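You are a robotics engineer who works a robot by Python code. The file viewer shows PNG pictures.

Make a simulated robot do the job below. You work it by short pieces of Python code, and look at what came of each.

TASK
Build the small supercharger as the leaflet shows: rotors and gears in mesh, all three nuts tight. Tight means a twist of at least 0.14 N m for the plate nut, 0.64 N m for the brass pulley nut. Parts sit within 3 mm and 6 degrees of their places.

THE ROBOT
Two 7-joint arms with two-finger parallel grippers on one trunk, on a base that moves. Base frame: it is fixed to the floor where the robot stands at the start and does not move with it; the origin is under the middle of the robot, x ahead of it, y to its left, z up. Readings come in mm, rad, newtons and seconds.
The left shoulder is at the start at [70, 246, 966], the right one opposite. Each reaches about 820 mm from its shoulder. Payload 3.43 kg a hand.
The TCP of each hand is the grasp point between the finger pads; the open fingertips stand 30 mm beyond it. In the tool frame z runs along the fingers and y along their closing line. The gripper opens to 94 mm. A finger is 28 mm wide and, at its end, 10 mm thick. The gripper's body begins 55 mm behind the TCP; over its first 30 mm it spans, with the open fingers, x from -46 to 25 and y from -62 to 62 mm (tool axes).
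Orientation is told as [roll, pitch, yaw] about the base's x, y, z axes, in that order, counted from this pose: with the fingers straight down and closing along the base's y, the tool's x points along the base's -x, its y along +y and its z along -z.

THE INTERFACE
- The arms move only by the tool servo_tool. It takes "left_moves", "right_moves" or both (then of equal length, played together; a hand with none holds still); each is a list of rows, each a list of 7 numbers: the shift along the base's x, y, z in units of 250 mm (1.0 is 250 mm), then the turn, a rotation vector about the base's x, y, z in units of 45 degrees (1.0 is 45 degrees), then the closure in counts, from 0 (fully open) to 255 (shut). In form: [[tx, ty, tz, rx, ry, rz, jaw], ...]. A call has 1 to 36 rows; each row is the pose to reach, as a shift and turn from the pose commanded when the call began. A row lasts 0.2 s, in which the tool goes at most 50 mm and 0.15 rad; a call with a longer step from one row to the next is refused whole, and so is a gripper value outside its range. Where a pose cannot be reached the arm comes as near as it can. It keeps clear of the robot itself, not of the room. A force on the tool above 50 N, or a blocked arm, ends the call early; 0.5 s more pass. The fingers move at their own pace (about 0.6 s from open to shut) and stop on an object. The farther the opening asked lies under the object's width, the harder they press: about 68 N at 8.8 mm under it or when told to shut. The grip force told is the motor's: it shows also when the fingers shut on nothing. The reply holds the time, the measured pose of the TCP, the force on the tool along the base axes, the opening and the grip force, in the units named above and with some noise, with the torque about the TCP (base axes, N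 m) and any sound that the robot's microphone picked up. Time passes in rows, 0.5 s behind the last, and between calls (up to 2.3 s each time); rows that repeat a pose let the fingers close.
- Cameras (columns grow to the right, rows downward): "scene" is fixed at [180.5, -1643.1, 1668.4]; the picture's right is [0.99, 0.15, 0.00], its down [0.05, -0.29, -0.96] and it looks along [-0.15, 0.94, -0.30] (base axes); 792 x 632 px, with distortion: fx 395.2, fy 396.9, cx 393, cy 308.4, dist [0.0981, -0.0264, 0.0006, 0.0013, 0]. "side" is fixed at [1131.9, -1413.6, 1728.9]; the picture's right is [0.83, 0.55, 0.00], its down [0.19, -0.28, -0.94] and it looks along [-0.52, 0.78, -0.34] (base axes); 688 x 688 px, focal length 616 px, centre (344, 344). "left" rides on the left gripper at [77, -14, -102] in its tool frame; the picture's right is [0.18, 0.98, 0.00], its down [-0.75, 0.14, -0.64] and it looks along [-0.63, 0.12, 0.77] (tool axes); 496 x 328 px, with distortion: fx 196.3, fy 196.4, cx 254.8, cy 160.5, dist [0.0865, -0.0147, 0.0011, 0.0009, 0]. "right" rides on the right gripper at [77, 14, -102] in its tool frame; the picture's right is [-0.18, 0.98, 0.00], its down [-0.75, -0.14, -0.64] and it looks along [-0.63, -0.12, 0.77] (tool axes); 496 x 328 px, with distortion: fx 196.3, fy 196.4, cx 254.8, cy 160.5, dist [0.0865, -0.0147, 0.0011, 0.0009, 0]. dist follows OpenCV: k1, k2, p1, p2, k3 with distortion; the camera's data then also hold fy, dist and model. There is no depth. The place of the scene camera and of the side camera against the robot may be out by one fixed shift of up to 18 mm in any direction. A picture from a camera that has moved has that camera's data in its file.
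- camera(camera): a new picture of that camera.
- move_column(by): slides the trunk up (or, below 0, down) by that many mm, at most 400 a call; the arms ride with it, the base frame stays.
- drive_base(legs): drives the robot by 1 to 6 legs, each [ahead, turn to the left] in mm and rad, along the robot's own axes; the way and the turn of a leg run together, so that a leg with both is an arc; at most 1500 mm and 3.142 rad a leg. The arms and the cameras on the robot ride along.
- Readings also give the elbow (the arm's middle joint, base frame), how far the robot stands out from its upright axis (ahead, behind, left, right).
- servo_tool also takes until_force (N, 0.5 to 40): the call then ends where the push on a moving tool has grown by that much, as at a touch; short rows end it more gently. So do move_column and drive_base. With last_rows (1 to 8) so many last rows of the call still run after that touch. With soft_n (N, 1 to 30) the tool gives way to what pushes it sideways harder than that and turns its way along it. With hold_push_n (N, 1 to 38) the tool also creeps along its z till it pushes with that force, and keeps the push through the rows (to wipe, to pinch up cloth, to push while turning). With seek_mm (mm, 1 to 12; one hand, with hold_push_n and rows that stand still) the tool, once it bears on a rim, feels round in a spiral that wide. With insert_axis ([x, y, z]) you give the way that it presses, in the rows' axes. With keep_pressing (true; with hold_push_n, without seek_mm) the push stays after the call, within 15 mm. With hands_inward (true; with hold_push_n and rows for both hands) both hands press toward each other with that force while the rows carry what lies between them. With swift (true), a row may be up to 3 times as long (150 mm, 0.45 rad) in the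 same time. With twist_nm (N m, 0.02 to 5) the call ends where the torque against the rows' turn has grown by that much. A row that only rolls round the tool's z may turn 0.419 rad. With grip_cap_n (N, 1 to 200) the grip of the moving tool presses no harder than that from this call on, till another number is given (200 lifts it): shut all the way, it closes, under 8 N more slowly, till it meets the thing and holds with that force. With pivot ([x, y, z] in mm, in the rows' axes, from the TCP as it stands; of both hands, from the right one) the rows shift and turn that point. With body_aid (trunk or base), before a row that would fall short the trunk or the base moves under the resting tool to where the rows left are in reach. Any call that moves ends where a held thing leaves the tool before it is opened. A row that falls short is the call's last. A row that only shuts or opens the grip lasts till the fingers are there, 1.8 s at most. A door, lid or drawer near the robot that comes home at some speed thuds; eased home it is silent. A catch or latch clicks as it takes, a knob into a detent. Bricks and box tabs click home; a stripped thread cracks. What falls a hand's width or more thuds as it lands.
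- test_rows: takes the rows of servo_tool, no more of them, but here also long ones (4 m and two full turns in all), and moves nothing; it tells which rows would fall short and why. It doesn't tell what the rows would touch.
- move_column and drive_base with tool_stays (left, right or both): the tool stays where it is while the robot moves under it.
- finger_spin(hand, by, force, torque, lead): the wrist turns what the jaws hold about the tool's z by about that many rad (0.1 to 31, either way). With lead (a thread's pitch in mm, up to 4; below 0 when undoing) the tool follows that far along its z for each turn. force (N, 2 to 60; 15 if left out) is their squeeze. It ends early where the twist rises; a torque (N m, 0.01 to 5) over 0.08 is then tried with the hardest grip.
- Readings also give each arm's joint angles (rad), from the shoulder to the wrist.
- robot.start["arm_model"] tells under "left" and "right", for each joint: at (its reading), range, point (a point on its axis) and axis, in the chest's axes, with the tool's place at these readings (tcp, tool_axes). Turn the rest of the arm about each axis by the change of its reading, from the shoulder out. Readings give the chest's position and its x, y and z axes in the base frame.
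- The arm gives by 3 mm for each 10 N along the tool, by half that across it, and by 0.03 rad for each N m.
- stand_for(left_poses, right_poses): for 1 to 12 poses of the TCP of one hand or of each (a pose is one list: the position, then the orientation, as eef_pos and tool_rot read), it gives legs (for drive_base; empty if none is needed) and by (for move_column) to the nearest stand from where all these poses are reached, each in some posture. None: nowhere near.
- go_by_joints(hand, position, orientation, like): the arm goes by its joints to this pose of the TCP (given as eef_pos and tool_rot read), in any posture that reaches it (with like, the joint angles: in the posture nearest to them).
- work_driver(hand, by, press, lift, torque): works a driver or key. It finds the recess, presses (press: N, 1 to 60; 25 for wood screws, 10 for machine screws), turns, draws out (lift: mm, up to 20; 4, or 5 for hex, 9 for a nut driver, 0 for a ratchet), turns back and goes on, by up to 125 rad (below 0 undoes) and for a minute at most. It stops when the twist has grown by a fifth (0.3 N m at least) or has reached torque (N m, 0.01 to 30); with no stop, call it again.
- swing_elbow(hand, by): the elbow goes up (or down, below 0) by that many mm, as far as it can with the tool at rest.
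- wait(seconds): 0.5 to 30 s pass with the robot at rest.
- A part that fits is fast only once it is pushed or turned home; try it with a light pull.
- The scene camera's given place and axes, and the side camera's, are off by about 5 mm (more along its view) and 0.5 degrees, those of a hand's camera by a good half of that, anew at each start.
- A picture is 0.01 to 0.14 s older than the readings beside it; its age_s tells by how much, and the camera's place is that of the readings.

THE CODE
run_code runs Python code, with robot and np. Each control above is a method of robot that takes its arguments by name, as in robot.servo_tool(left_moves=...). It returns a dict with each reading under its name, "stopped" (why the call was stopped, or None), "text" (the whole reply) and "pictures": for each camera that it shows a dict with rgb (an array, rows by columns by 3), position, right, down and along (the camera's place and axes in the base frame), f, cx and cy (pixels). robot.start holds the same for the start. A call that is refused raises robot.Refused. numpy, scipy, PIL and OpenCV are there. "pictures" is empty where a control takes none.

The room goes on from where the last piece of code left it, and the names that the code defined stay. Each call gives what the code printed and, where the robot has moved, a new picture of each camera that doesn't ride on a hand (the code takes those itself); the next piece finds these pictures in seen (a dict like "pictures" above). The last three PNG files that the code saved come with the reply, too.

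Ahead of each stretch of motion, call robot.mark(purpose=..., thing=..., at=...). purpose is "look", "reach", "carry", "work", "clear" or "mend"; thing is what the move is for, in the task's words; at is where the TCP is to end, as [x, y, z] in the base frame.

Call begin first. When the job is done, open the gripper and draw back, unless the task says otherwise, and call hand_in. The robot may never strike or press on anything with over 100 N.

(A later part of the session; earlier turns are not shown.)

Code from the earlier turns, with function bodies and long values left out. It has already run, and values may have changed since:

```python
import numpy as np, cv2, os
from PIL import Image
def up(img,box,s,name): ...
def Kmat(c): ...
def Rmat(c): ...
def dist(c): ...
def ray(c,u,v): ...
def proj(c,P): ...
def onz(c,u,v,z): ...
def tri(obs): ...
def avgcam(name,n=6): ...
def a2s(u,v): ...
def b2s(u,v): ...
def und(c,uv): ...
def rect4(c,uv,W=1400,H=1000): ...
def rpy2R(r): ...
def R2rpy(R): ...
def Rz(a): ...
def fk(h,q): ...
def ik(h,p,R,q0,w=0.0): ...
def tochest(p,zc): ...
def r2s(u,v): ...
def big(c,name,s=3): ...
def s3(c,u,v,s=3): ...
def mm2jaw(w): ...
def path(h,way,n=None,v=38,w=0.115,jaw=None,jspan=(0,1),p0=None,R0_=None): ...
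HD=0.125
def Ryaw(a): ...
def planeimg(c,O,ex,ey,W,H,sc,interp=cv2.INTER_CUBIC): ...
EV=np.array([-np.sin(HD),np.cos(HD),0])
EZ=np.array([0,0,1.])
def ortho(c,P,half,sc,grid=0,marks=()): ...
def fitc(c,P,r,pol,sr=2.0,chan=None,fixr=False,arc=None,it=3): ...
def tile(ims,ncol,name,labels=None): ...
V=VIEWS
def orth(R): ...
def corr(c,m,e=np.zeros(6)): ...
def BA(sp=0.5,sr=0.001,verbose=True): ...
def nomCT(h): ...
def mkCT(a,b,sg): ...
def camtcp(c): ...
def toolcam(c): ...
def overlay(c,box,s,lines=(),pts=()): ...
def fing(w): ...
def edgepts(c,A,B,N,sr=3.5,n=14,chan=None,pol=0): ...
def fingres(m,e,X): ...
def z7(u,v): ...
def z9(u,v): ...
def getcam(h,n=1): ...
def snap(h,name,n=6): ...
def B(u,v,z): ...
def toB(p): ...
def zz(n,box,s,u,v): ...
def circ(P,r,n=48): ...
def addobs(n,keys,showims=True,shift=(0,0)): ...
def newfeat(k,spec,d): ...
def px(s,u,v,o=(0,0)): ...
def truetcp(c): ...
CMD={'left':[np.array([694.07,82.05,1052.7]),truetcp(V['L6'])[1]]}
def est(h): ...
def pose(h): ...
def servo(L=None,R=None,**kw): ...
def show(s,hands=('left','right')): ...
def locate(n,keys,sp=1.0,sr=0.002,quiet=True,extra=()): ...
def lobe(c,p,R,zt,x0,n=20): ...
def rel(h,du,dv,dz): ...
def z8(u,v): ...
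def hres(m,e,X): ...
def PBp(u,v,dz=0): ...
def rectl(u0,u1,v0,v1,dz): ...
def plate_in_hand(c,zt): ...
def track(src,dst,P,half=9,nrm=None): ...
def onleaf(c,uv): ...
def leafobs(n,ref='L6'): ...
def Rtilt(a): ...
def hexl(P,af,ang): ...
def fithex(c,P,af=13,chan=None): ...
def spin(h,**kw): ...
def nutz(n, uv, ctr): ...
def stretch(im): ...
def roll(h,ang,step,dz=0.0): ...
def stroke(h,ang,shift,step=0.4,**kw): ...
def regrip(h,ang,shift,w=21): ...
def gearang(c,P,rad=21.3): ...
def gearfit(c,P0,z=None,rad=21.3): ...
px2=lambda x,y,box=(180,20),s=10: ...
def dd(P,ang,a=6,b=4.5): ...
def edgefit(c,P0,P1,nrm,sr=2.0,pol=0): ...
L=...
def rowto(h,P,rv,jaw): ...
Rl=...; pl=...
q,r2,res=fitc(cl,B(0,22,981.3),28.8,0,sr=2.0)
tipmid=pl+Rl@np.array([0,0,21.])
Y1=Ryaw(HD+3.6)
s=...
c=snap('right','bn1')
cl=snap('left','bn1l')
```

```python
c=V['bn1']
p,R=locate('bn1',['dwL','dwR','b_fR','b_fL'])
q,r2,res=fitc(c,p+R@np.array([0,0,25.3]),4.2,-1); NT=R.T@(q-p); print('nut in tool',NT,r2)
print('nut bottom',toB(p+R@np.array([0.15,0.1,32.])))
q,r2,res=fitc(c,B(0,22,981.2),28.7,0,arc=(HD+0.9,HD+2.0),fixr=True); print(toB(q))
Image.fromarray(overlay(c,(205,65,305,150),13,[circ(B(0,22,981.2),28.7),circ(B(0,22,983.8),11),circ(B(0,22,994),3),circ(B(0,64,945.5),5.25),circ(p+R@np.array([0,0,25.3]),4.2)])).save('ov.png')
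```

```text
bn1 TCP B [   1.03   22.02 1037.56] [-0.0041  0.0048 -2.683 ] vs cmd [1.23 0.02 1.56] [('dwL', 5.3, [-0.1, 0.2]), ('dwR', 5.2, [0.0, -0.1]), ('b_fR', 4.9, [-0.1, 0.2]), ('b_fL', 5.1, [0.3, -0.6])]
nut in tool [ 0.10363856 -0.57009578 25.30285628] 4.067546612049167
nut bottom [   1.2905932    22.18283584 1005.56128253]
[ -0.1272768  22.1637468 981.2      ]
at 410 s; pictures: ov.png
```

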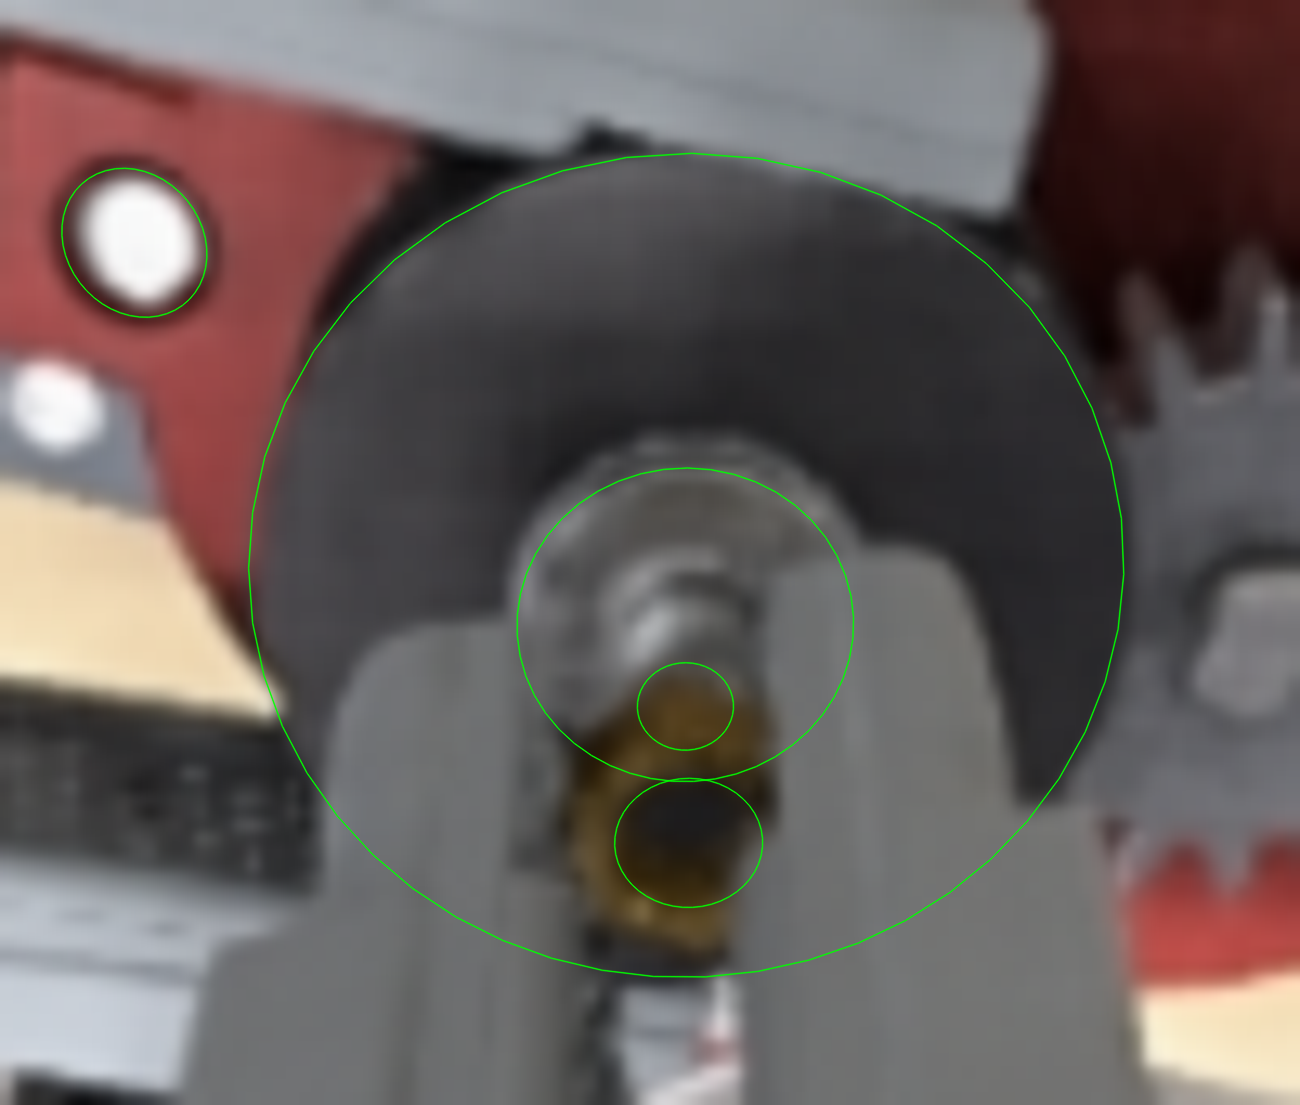

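```python
s=servo(R=path('right',[(rel('right',-1.5,-0.1,-6),None),(rel('right',-1.5,-0.1,-21.5),None)],v=1.6),until_force=3)
show(s)
c=snap('right','bn2'); p,R=locate('bn2',['dwL','dwR','b_fR'])
print('nut bottom',toB(p+R@np.array([0.15,0.1,32.])))
Image.fromarray(overlay(c,(205,75,305,160),13,[circ(B(0,22,981.2),28.7),circ(B(0,22,983.8),11),circ(B(0,22,994),3),circ(p+R@np.array([0,0,25.3]),4.2)])).save('ov.png')
cl=snap('left','bn2l'); up(cl['rgb'],(190,30,330,160),8,'bn2l.png')
```

```text
t 413.3 stopped: stopped in row 12 (right hand): the force on the tool changed by as much as was asked; the commanded pose now lies on the row's line, as far along as the tool got ["stopped in row 12 (right hand): the force on the tool changed by as much as was asked; the commanded pose now lies on the row's line, as far along as the tool got"]
left B [  0.1  42.7 974.7] [-0.015  1.383  1.553] est-cmd [-0.5 -0.8  1.2] F [-1.8, 0.0, 1.0] T [-0.01, -0.04, -0.04] open 56.4 g 40.4 q [ 1.09  1.04  1.64  2.02  2.58  0.64 -1.83]
right B [  -1.9   22.7 1025.3] [-0.003  0.005 -2.686] est-cmd [0. 0. 0.] F [2.3, 0.1, 0.0] T [-0.03, -0.04, 0.0] open 11.7 g 67.9 q [ 1.98  0.31  1.32  1.8  -0.73 -1.64 -1.71]
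bn2 TCP B [  -0.92   21.78 1025.98] [-0.005   0.0053 -2.6819] vs cmd [ 0.97 -0.9   0.68] [('dwL', 5.3, [-0.1, 0.1]), ('dwR', 5.2, [0.2, -0.2]), ('b_fR', 4.9, [-0.2, 0.4])]
nut bottom [ -0.65830166  21.97250113 993.98462674]
at 413 s; pictures: scene, side, ov.png, bn2l.png
```

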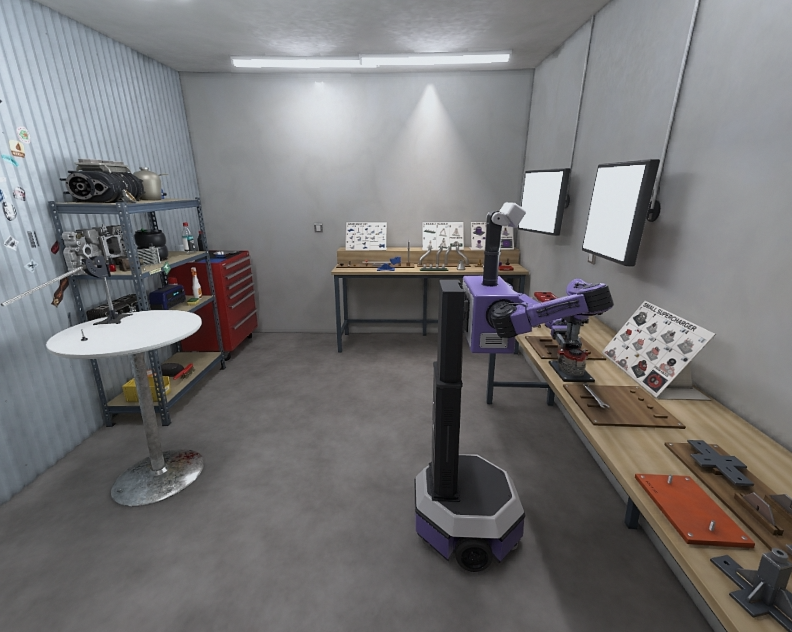

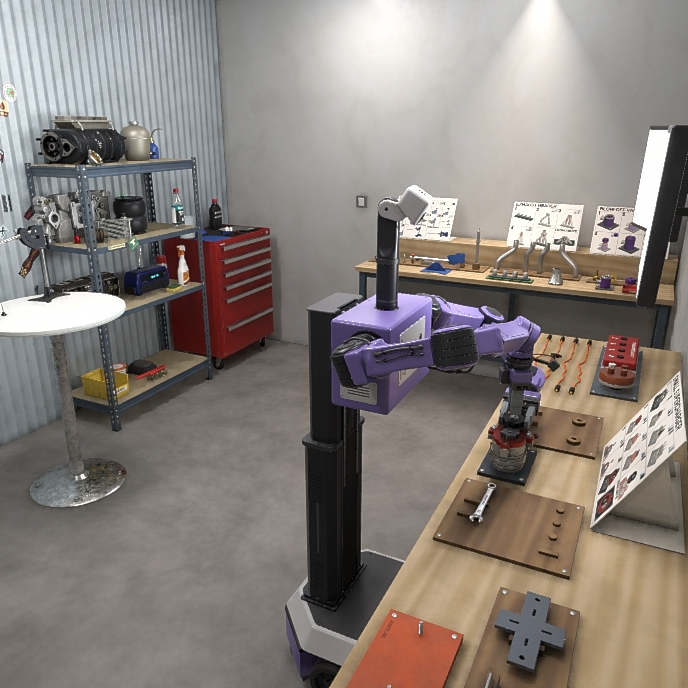

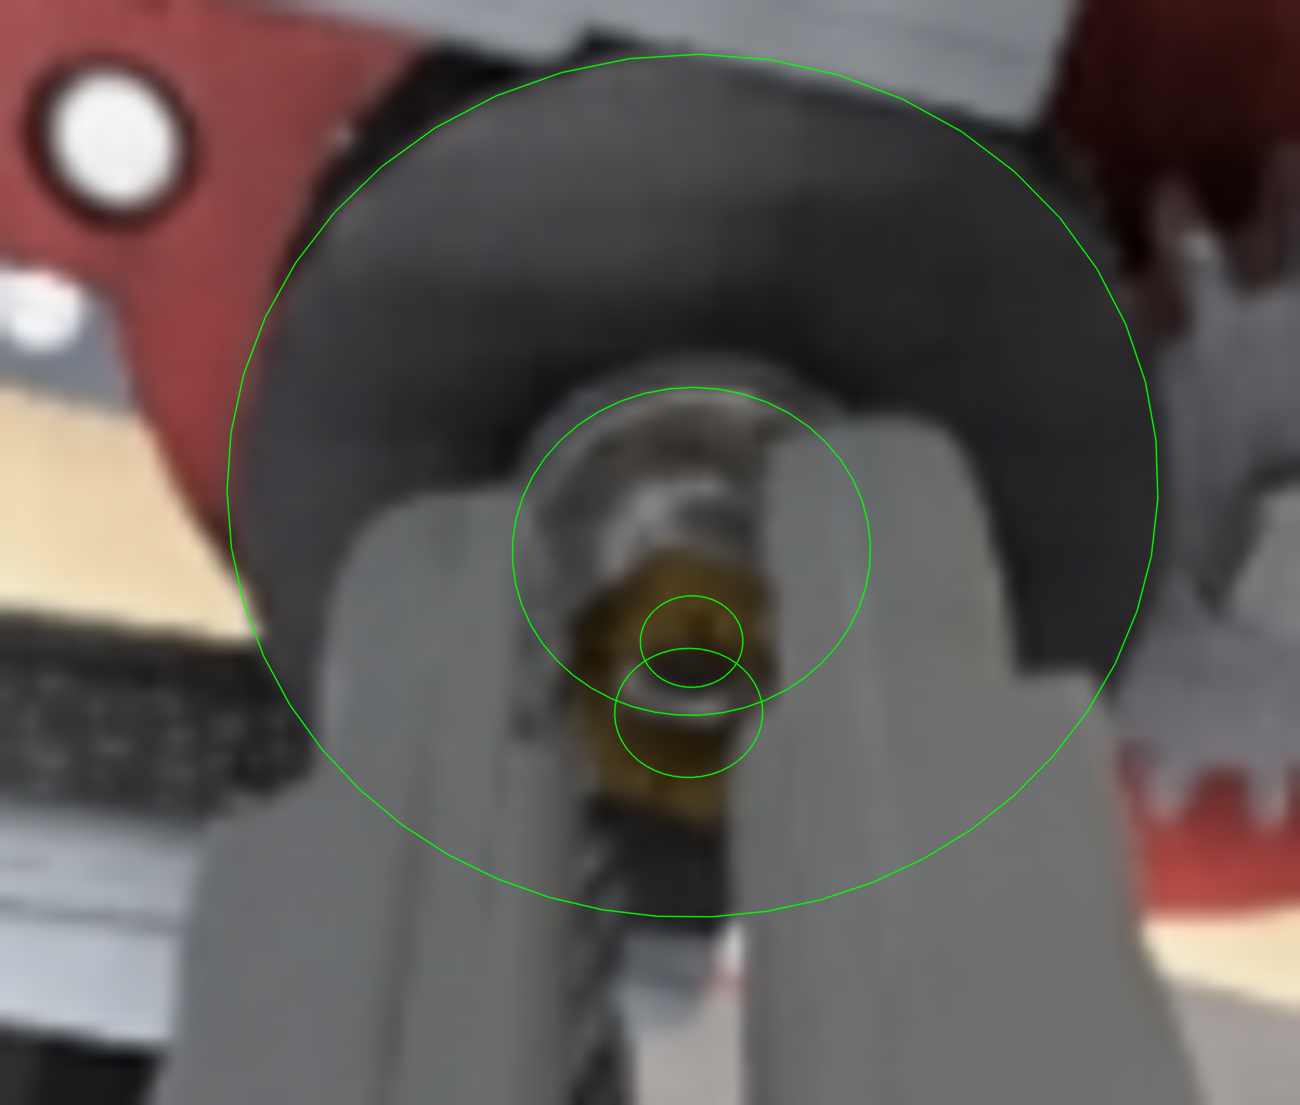

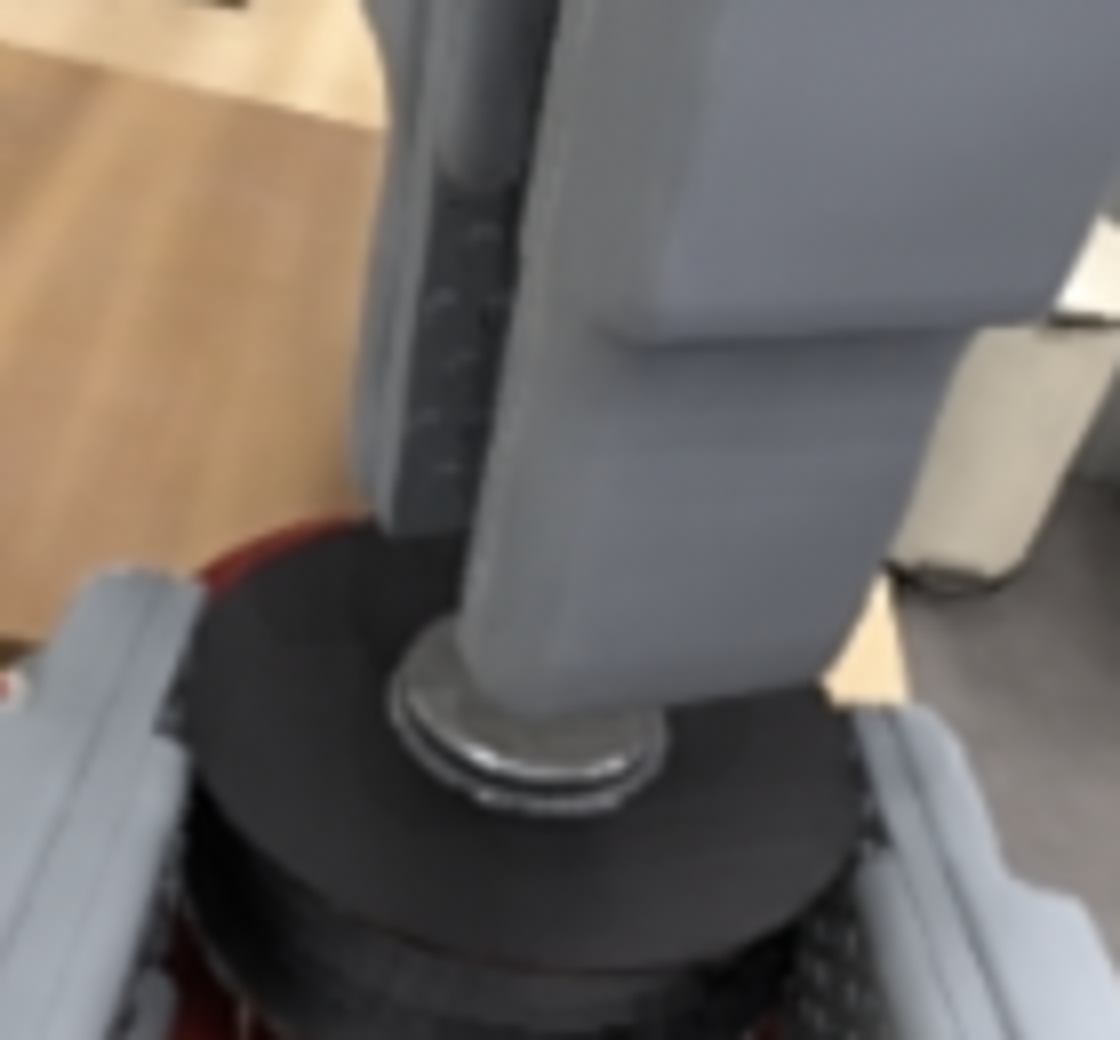

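```python
CMD['right']=[(p+est('right')[0])/2,CMD['right'][1]]
s=servo(R=path('right',[(rel('right',0.7,0.05,-1.0),None),(rel('right',0.7,0.05,-9.5),None)],v=1.1),until_force=5)
show(s)
c=snap('right','bn3'); p,R=locate('bn3',['dwL','dwR','b_fR'])
print('nut bottom',toB(p+R@np.array([0.15,0.1,32.])))
Image.fromarray(overlay(c,(205,75,305,160),13,[circ(B(0,22,981.2),28.7),circ(B(0,22,983.8),11),circ(B(0,22,994),3),circ(p+R@np.array([0,0,25.3]),4.2)])).save('ov.png')
```

```text
t 415.5 stopped: stopped in row 9 (right hand): the force on the tool changed by as much as was asked; the commanded pose now lies on the row's line, as far along as the tool got ["stopped in row 9 (right hand): the force on the tool changed by as much as was asked; the commanded pose now lies on the row's line, as far along as the tool got"]
left B [  0.3  42.7 974.7] [-0.013  1.383  1.555] est-cmd [-0.3 -0.8  1.2] F [-1.1, 0.4, 1.3] T [0.05, -0.05, -0.02] open 56.4 g 40.8 q [ 1.09  1.04  1.64  2.02  2.58  0.64 -1.83]
right B [  -0.5   21.5 1021.6] [-0.001  0.003 -2.686] est-cmd [0. 0. 0.] F [1.0, -1.1, 0.1] T [-0.09, -0.02, 0.03] open 11.7 g 68.3 q [ 1.97  0.3   1.31  1.79 -0.73 -1.63 -1.71]
bn3 TCP B [  -0.29   21.55 1021.78] [-0.0031  0.0036 -2.681 ] vs cmd [ 0.24 -0.    0.15] [('dwL', 5.4, [-0.1, 0.1]), ('dwR', 5.1, [0.1, -0.2]), ('b_fR', 5.0, [-0.1, 0.3])]
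nut bottom [ -0.05372072  21.6626736  989.77573245]
at 416 s; pictures: scene, side, ov.png
```

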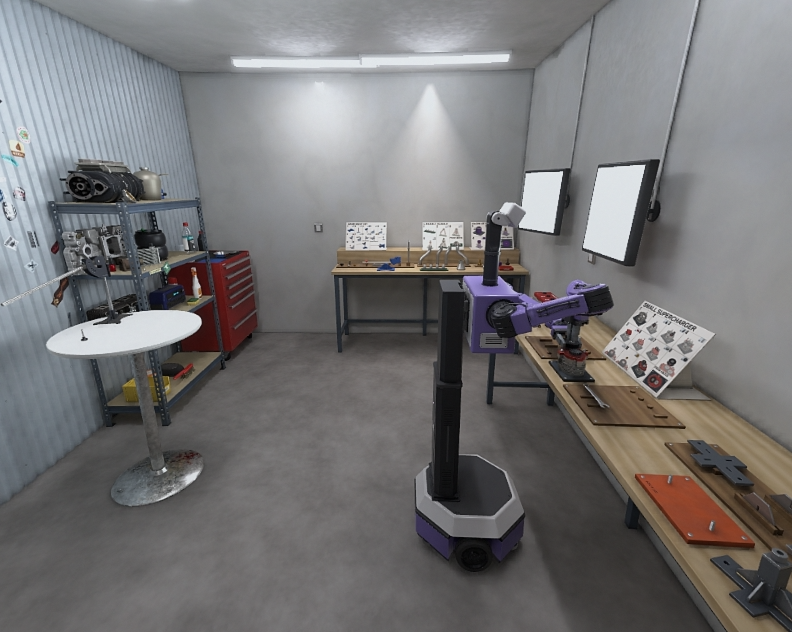

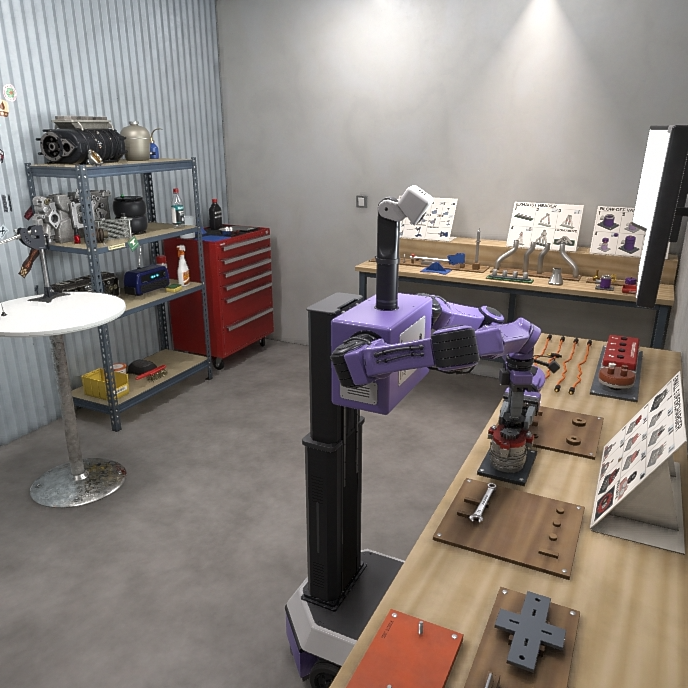

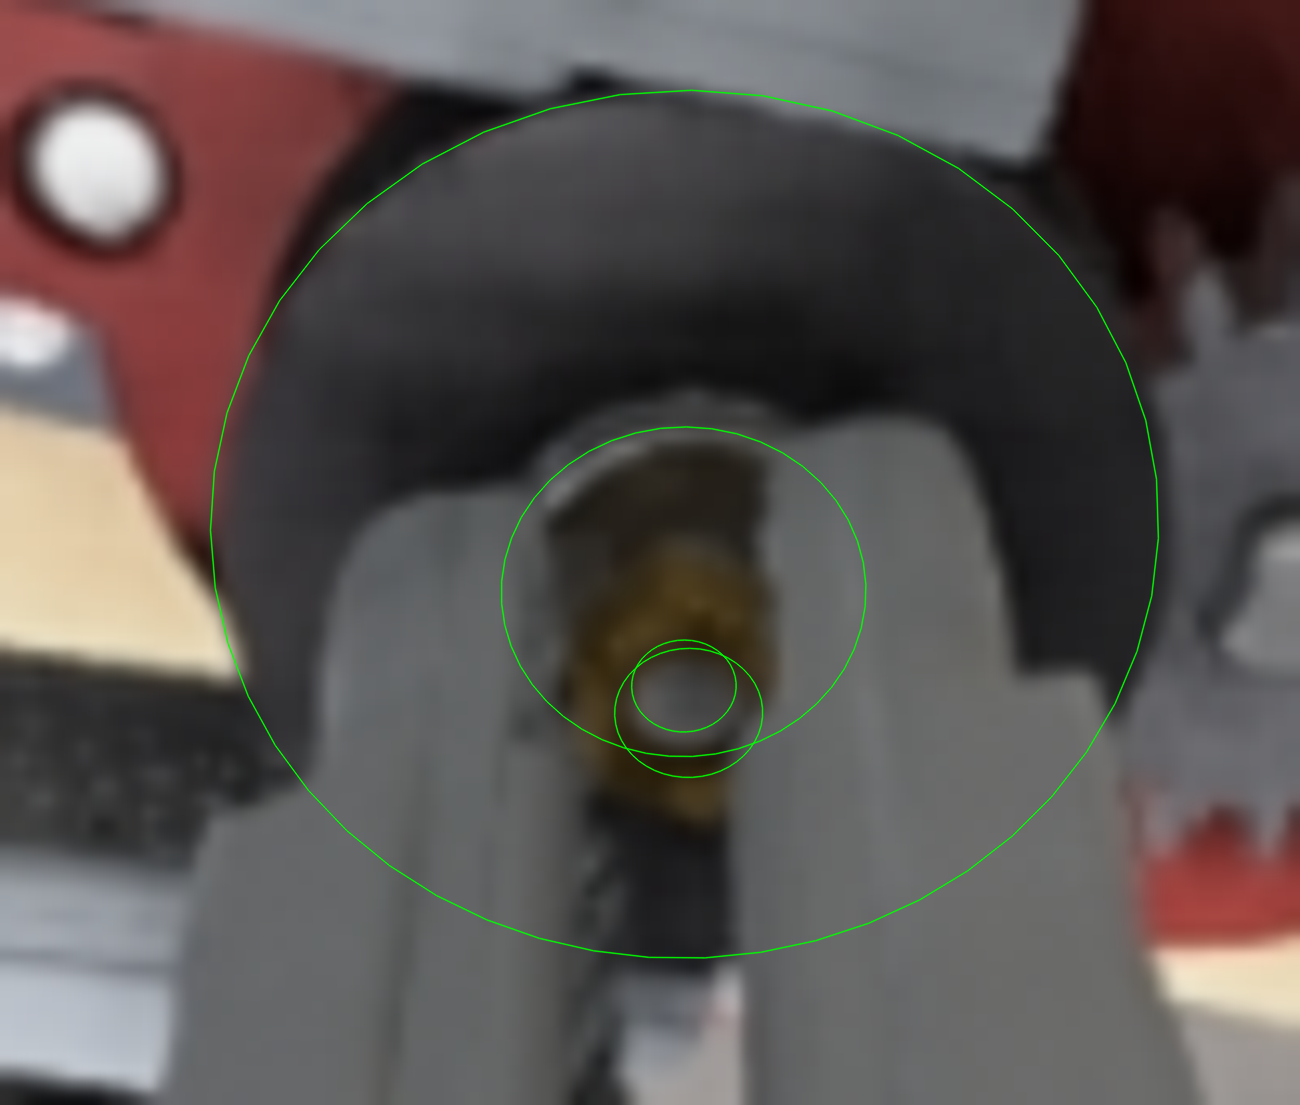

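```python
robot.mark(purpose='work',thing='brass nut',at=[float(x) for x in B(0,22,1016)])
A2=4*np.pi/3; LEAD=1.25*A2/(2*np.pi)
s=servo(R=stroke('right',-A2,-EZ*(LEAD+0.5)+EV*0.2),twist_nm=0.2); show(s)
c=snap('right','bn4'); up(c['rgb'],(150,0,360,190),6,'bn4.png')
cl=snap('left','bn4l'); up(cl['rgb'],(190,30,330,160),8,'bn4l.png')
```

```text
t 418.6 stopped: None []
left B [ -0.   42.9 974.8] [-0.016  1.384  1.551] est-cmd [-0.6 -0.6  1.3] F [-1.6, 0.4, -0.2] T [0.01, -0.01, -0.03] open 56.4 g 41.0 q [ 1.08  1.04  1.64  2.02  2.58  0.64 -1.83]
right B [  -0.3   23.  1021.5] [-0.    -0.009 -0.598] est-cmd [0.2 1.3 1.2] F [2.8, -2.9, 3.3] T [0.0, 0.05, -0.02] open 11.7 g 67.7 q [ 2.66 -0.18  0.66  1.79  0.04 -1.02  1.68]
at 419 s; pictures: scene, side, bn4.png, bn4l.png
```

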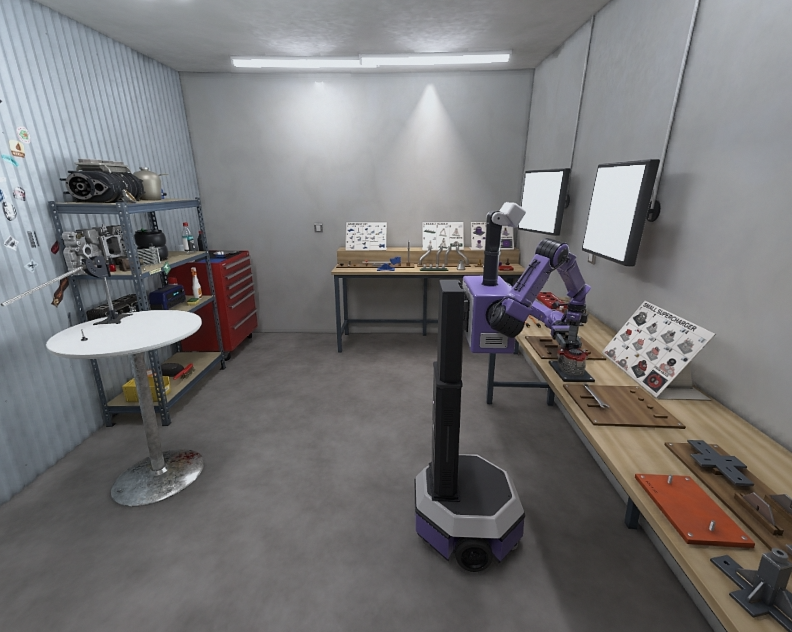

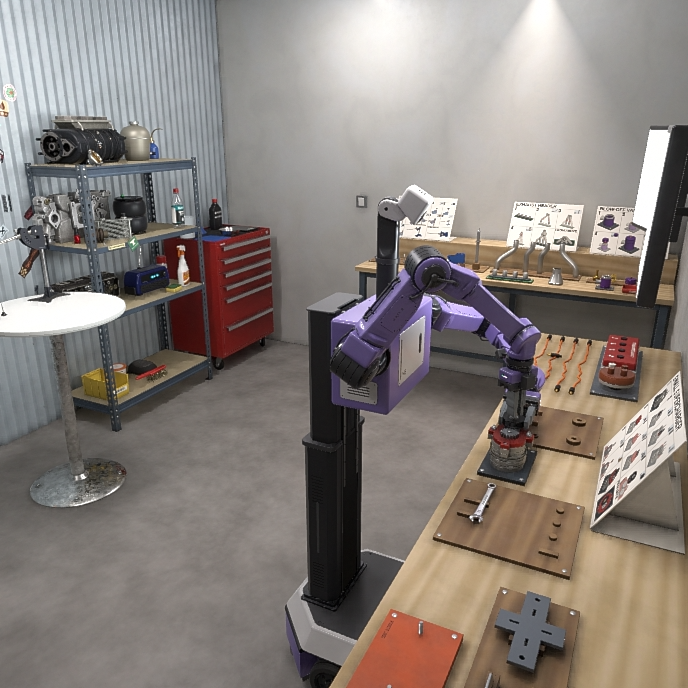

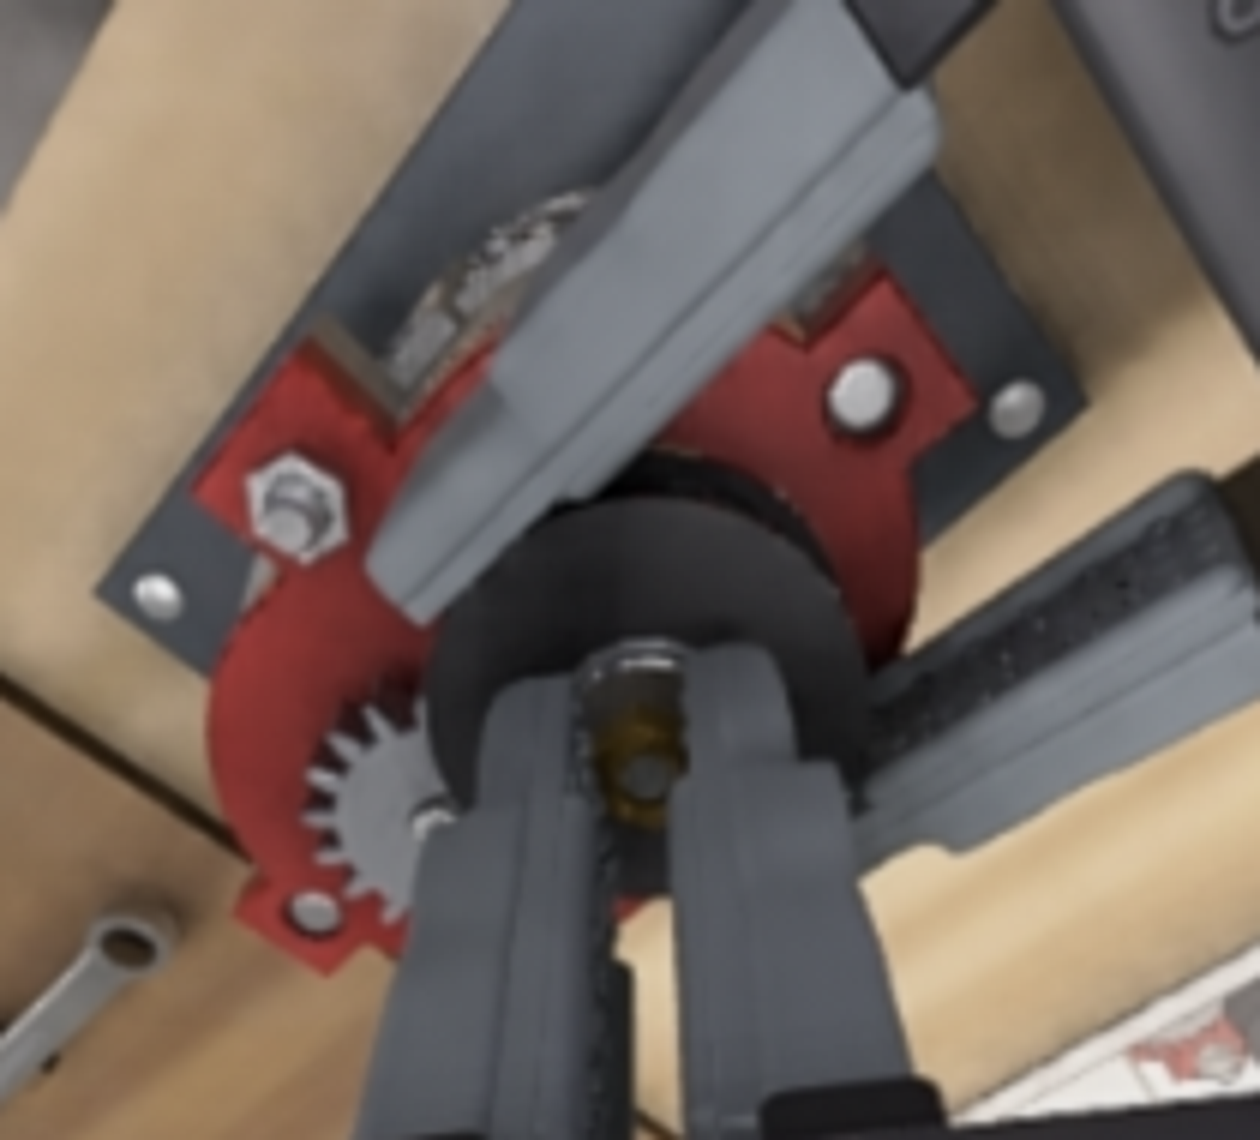

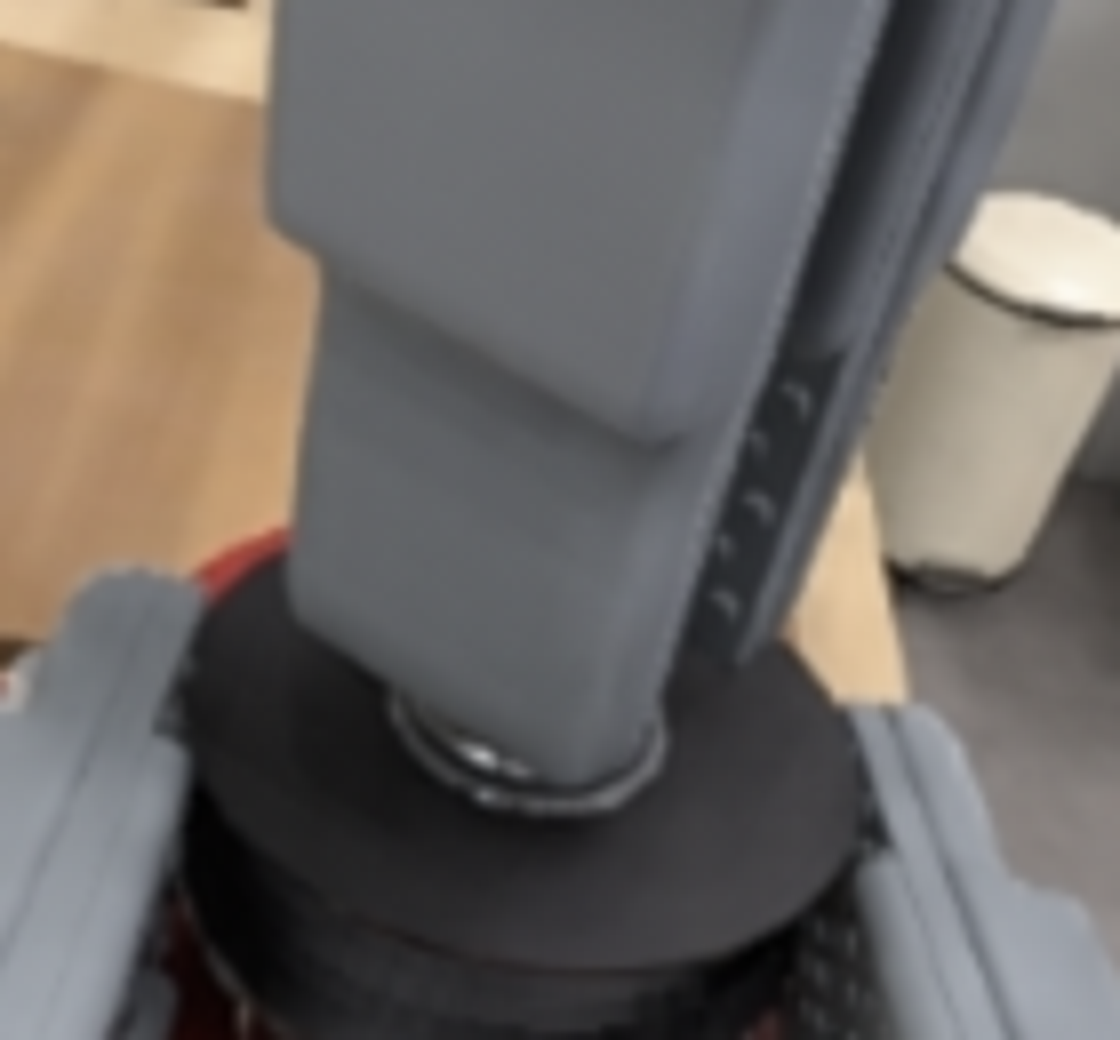

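```python
s=regrip('right',A2,EZ*0.8,w=20); show(s,['right'])
c=snap('right','bn5'); p,R=locate('bn5',['dwL','dwR','b_fR'])
s=servo(R=stroke('right',-A2,-EZ*(LEAD+0.3)),twist_nm=0.2); show(s)
c=snap('right','bn6'); p,R=locate('bn6',['dwL','b_nR','b_fL'])
p,R=locate('bn4',['dwL','b_nR','b_fL'])
tile([np.array(Image.fromarray(V[n]['rgb'][105:150,238:278]).resize((440,495),Image.BICUBIC)) for n in ['bn3','bn4','bn5','bn6']],4,'o.png')
```

```text
t 422.7 stopped: None []
right B [   0.7   22.9 1021. ] [ 0.002  0.001 -2.683] est-cmd [ 1.2  1.1 -0.1] F [0.3, -1.0, 0.8] T [0.01, -0.03, 0.06] open 11.7 g 67.9 q [ 1.87  0.32  1.4   1.79 -0.77 -1.74 -1.64]
bn5 TCP B [   0.09   22.16 1021.15] [-0.     -0.0003 -2.6771] vs cmd [0.62 0.41 0.05] [('dwL', 5.3, [-0.0, 0.2]), ('dwR', 5.0, [0.1, -0.2]), ('b_fR', 5.0, [-0.0, 0.2])]
t 425.7 stopped: None []
left B [ -0.   42.8 974.7] [-0.018  1.384  1.55 ] est-cmd [-0.6 -0.7  1.2] F [-2.4, -0.1, 0.4] T [-0.04, -0.03, -0.06] open 56.4 g 41.1 q [ 1.08  1.04  1.64  2.02  2.58  0.64 -1.83]
right B [   0.2   23.1 1018.9] [ 0.    -0.005 -0.599] est-cmd [ 0.8  1.3 -1.1] F [1.6, -1.0, -0.2] T [-0.02, -0.06, -0.03] open 11.7 g 67.9 q [ 2.65 -0.18  0.66  1.79  0.04 -1.01  1.67]
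bn6 TCP B [  -0.47   22.35 1018.92] [ 0.0014 -0.0062 -0.5979] vs cmd [ 0.06  0.6  -1.03] [('dwL', 5.2, [-0.1, -0.0]), ('b_nR', 4.8, [0.1, 0.0]), ('b_fL', 5.1, [0.6, 0.3])]
bn4 TCP B [  -0.7    22.44 1020.47] [ 0.0015 -0.0099 -0.5976] vs cmd [-0.17  0.69  0.51] [('dwL', 5.2, [-0.1, -0.0]), ('b_nR', 4.8, [0.3, -0.1]), ('b_fL', 5.1, [0.4, 0.2])]
at 426 s; pictures: scene, side, o.png
```

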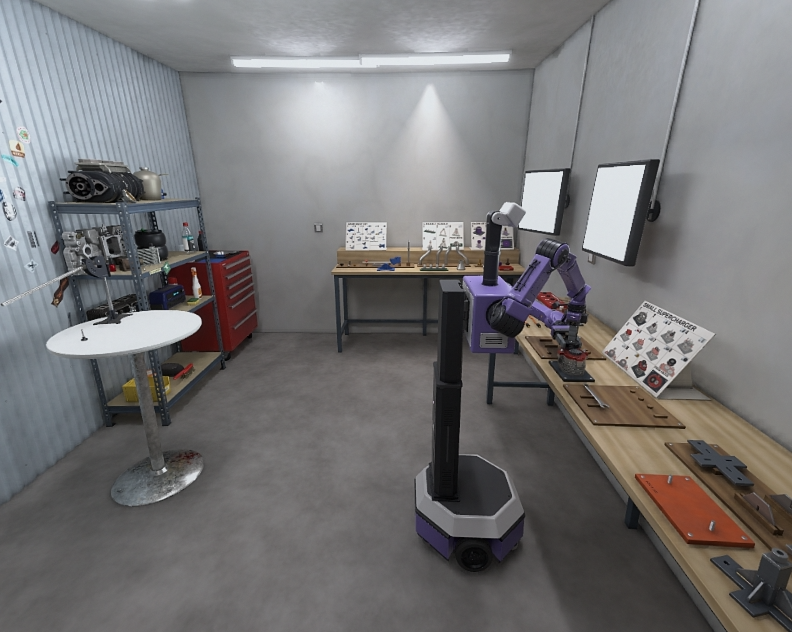

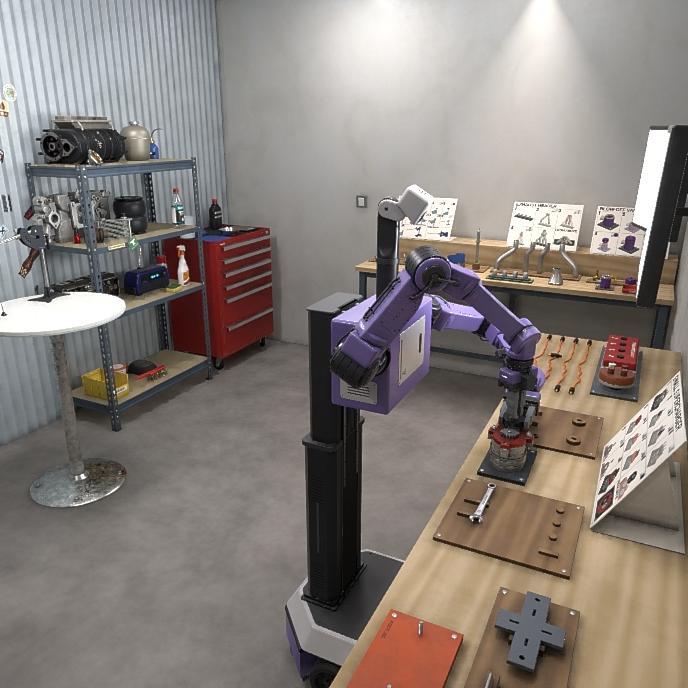

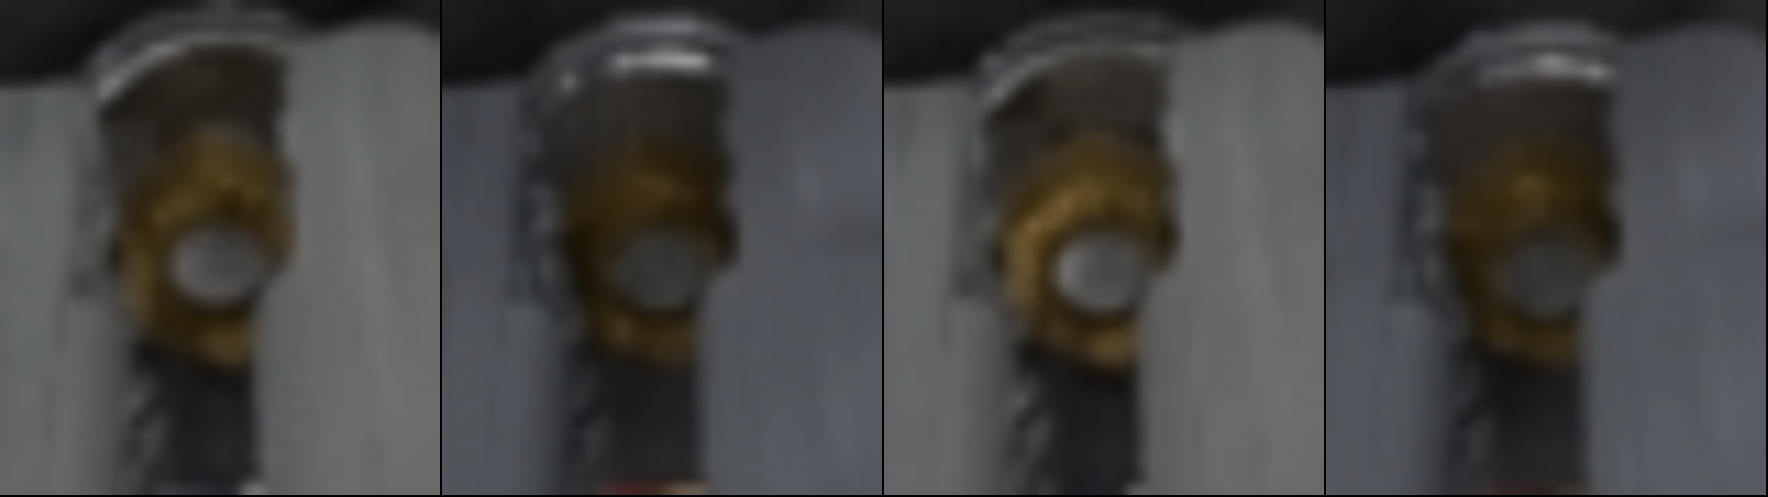

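```python
for k in range(3):
    s=regrip('right',A2,EZ*0.0,w=20); show(s,['right'])
    if s['stopped'] or s['right_opening']>12.6: break
    s=servo(R=stroke('right',-A2,-EZ*LEAD),twist_nm=0.2); show(s)
    if s['stopped']: break
c=snap('right','bn7'); p,R=locate('bn7',['dwL','b_nR','b_fL'])
tile([np.array(Image.fromarray(V[n]['rgb'][105:150,238:278]).resize((440,495),Image.BICUBIC)) for n in ['bn4','bn6','bn7']],3,'o.png')
cl=snap('left','bn7l'); up(cl['rgb'],(190,30,330,160),8,'bn7l.png')
```

```text
t 429.4 stopped: None []
right B [  -0.6   22.3 1018.4] [-0.001  0.002 -2.687] est-cmd [-0.1  0.6 -1.6] F [1.8, -1.0, 0.9] T [-0.04, -0.11, 0.05] open 11.7 g 68.4 q [ 1.86  0.32  1.41  1.79 -0.78 -1.74 -1.63]
t 432.4 stopped: None []
left B [  0.2  42.8 974.7] [-0.013  1.384  1.554] est-cmd [-0.4 -0.7  1.2] F [-1.7, -0.7, 0.9] T [-0.06, -0.02, -0.04] open 56.4 g 41.4 q [ 1.08  1.04  1.64  2.02  2.58  0.64 -1.83]
right B [  -0.4   22.2 1017.8] [ 0.003 -0.003 -0.591] est-cmd [ 0.1  0.4 -1.3] F [1.7, -1.3, 0.3] T [-0.08, -0.01, 0.0] open 11.7 g 68.3 q [ 2.64 -0.17  0.66  1.79  0.03 -1.01  1.67]
t 436.2 stopped: None []
right B [  -0.8   23.4 1018.3] [ 0.001  0.002 -2.687] est-cmd [-0.3  1.6 -0.8] F [0.6, -1.7, 1.0] T [-0.02, -0.02, 0.0] open 11.7 g 68.0 q [ 1.86  0.32  1.41  1.79 -0.78 -1.75 -1.63]
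t 439.2 stopped: None []
left B [ -0.   42.9 974.7] [-0.016  1.384  1.552] est-cmd [-0.6 -0.6  1.2] F [-1.9, 0.3, 0.0] T [0.0, -0.04, -0.01] open 56.4 g 41.1 q [ 1.08  1.04  1.64  2.02  2.58  0.64 -1.83]
right B [  -0.6   22.4 1018. ] [ 0.004 -0.005 -0.592] est-cmd [-0.1  0.6 -0.3] F [2.6, 0.5, -0.4] T [0.0, -0.02, 0.01] open 11.7 g 68.1 q [ 2.64 -0.16  0.67  1.79  0.02 -1.01  1.68]
t 442.9 stopped: None []
right B [  -0.6   22.9 1017.2] [-0.002  0.001 -2.685] est-cmd [-0.1  1.2 -1.1] F [1.7, -1.3, -0.7] T [0.04, -0.02, -0.01] open 11.7 g 67.7 q [ 1.86  0.32  1.41  1.79 -0.79 -1.74 -1.64]
t 445.9 stopped: None []
left B [  0.2  42.9 974.7] [-0.013  1.383  1.556] est-cmd [-0.4 -0.6  1.2] F [-0.8, -0.6, 0.2] T [-0.01, -0.03, 0.0] open 56.4 g 41.2 q [ 1.08  1.04  1.64  2.02  2.58  0.64 -1.83]
right B [   0.6   22.7 1017. ] [ 0.002 -0.005 -0.591] est-cmd [ 1.1  1.  -0.5] F [0.0, 0.1, -0.4] T [0.0, 0.01, 0.0] open 11.7 g 68.4 q [ 2.64 -0.17  0.66  1.79  0.02 -1.01  1.68]
bn7 TCP B [  -0.44   22.46 1016.48] [ 0.0028 -0.0052 -0.5896] vs cmd [ 0.1   0.71 -0.98] [('dwL', 5.2, [-0.1, -0.1]), ('b_nR', 4.9, [0.2, 0.0]), ('b_fL', 5.1, [0.4, 0.4])]
at 446 s; pictures: scene, side, o.png, bn7l.png
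```

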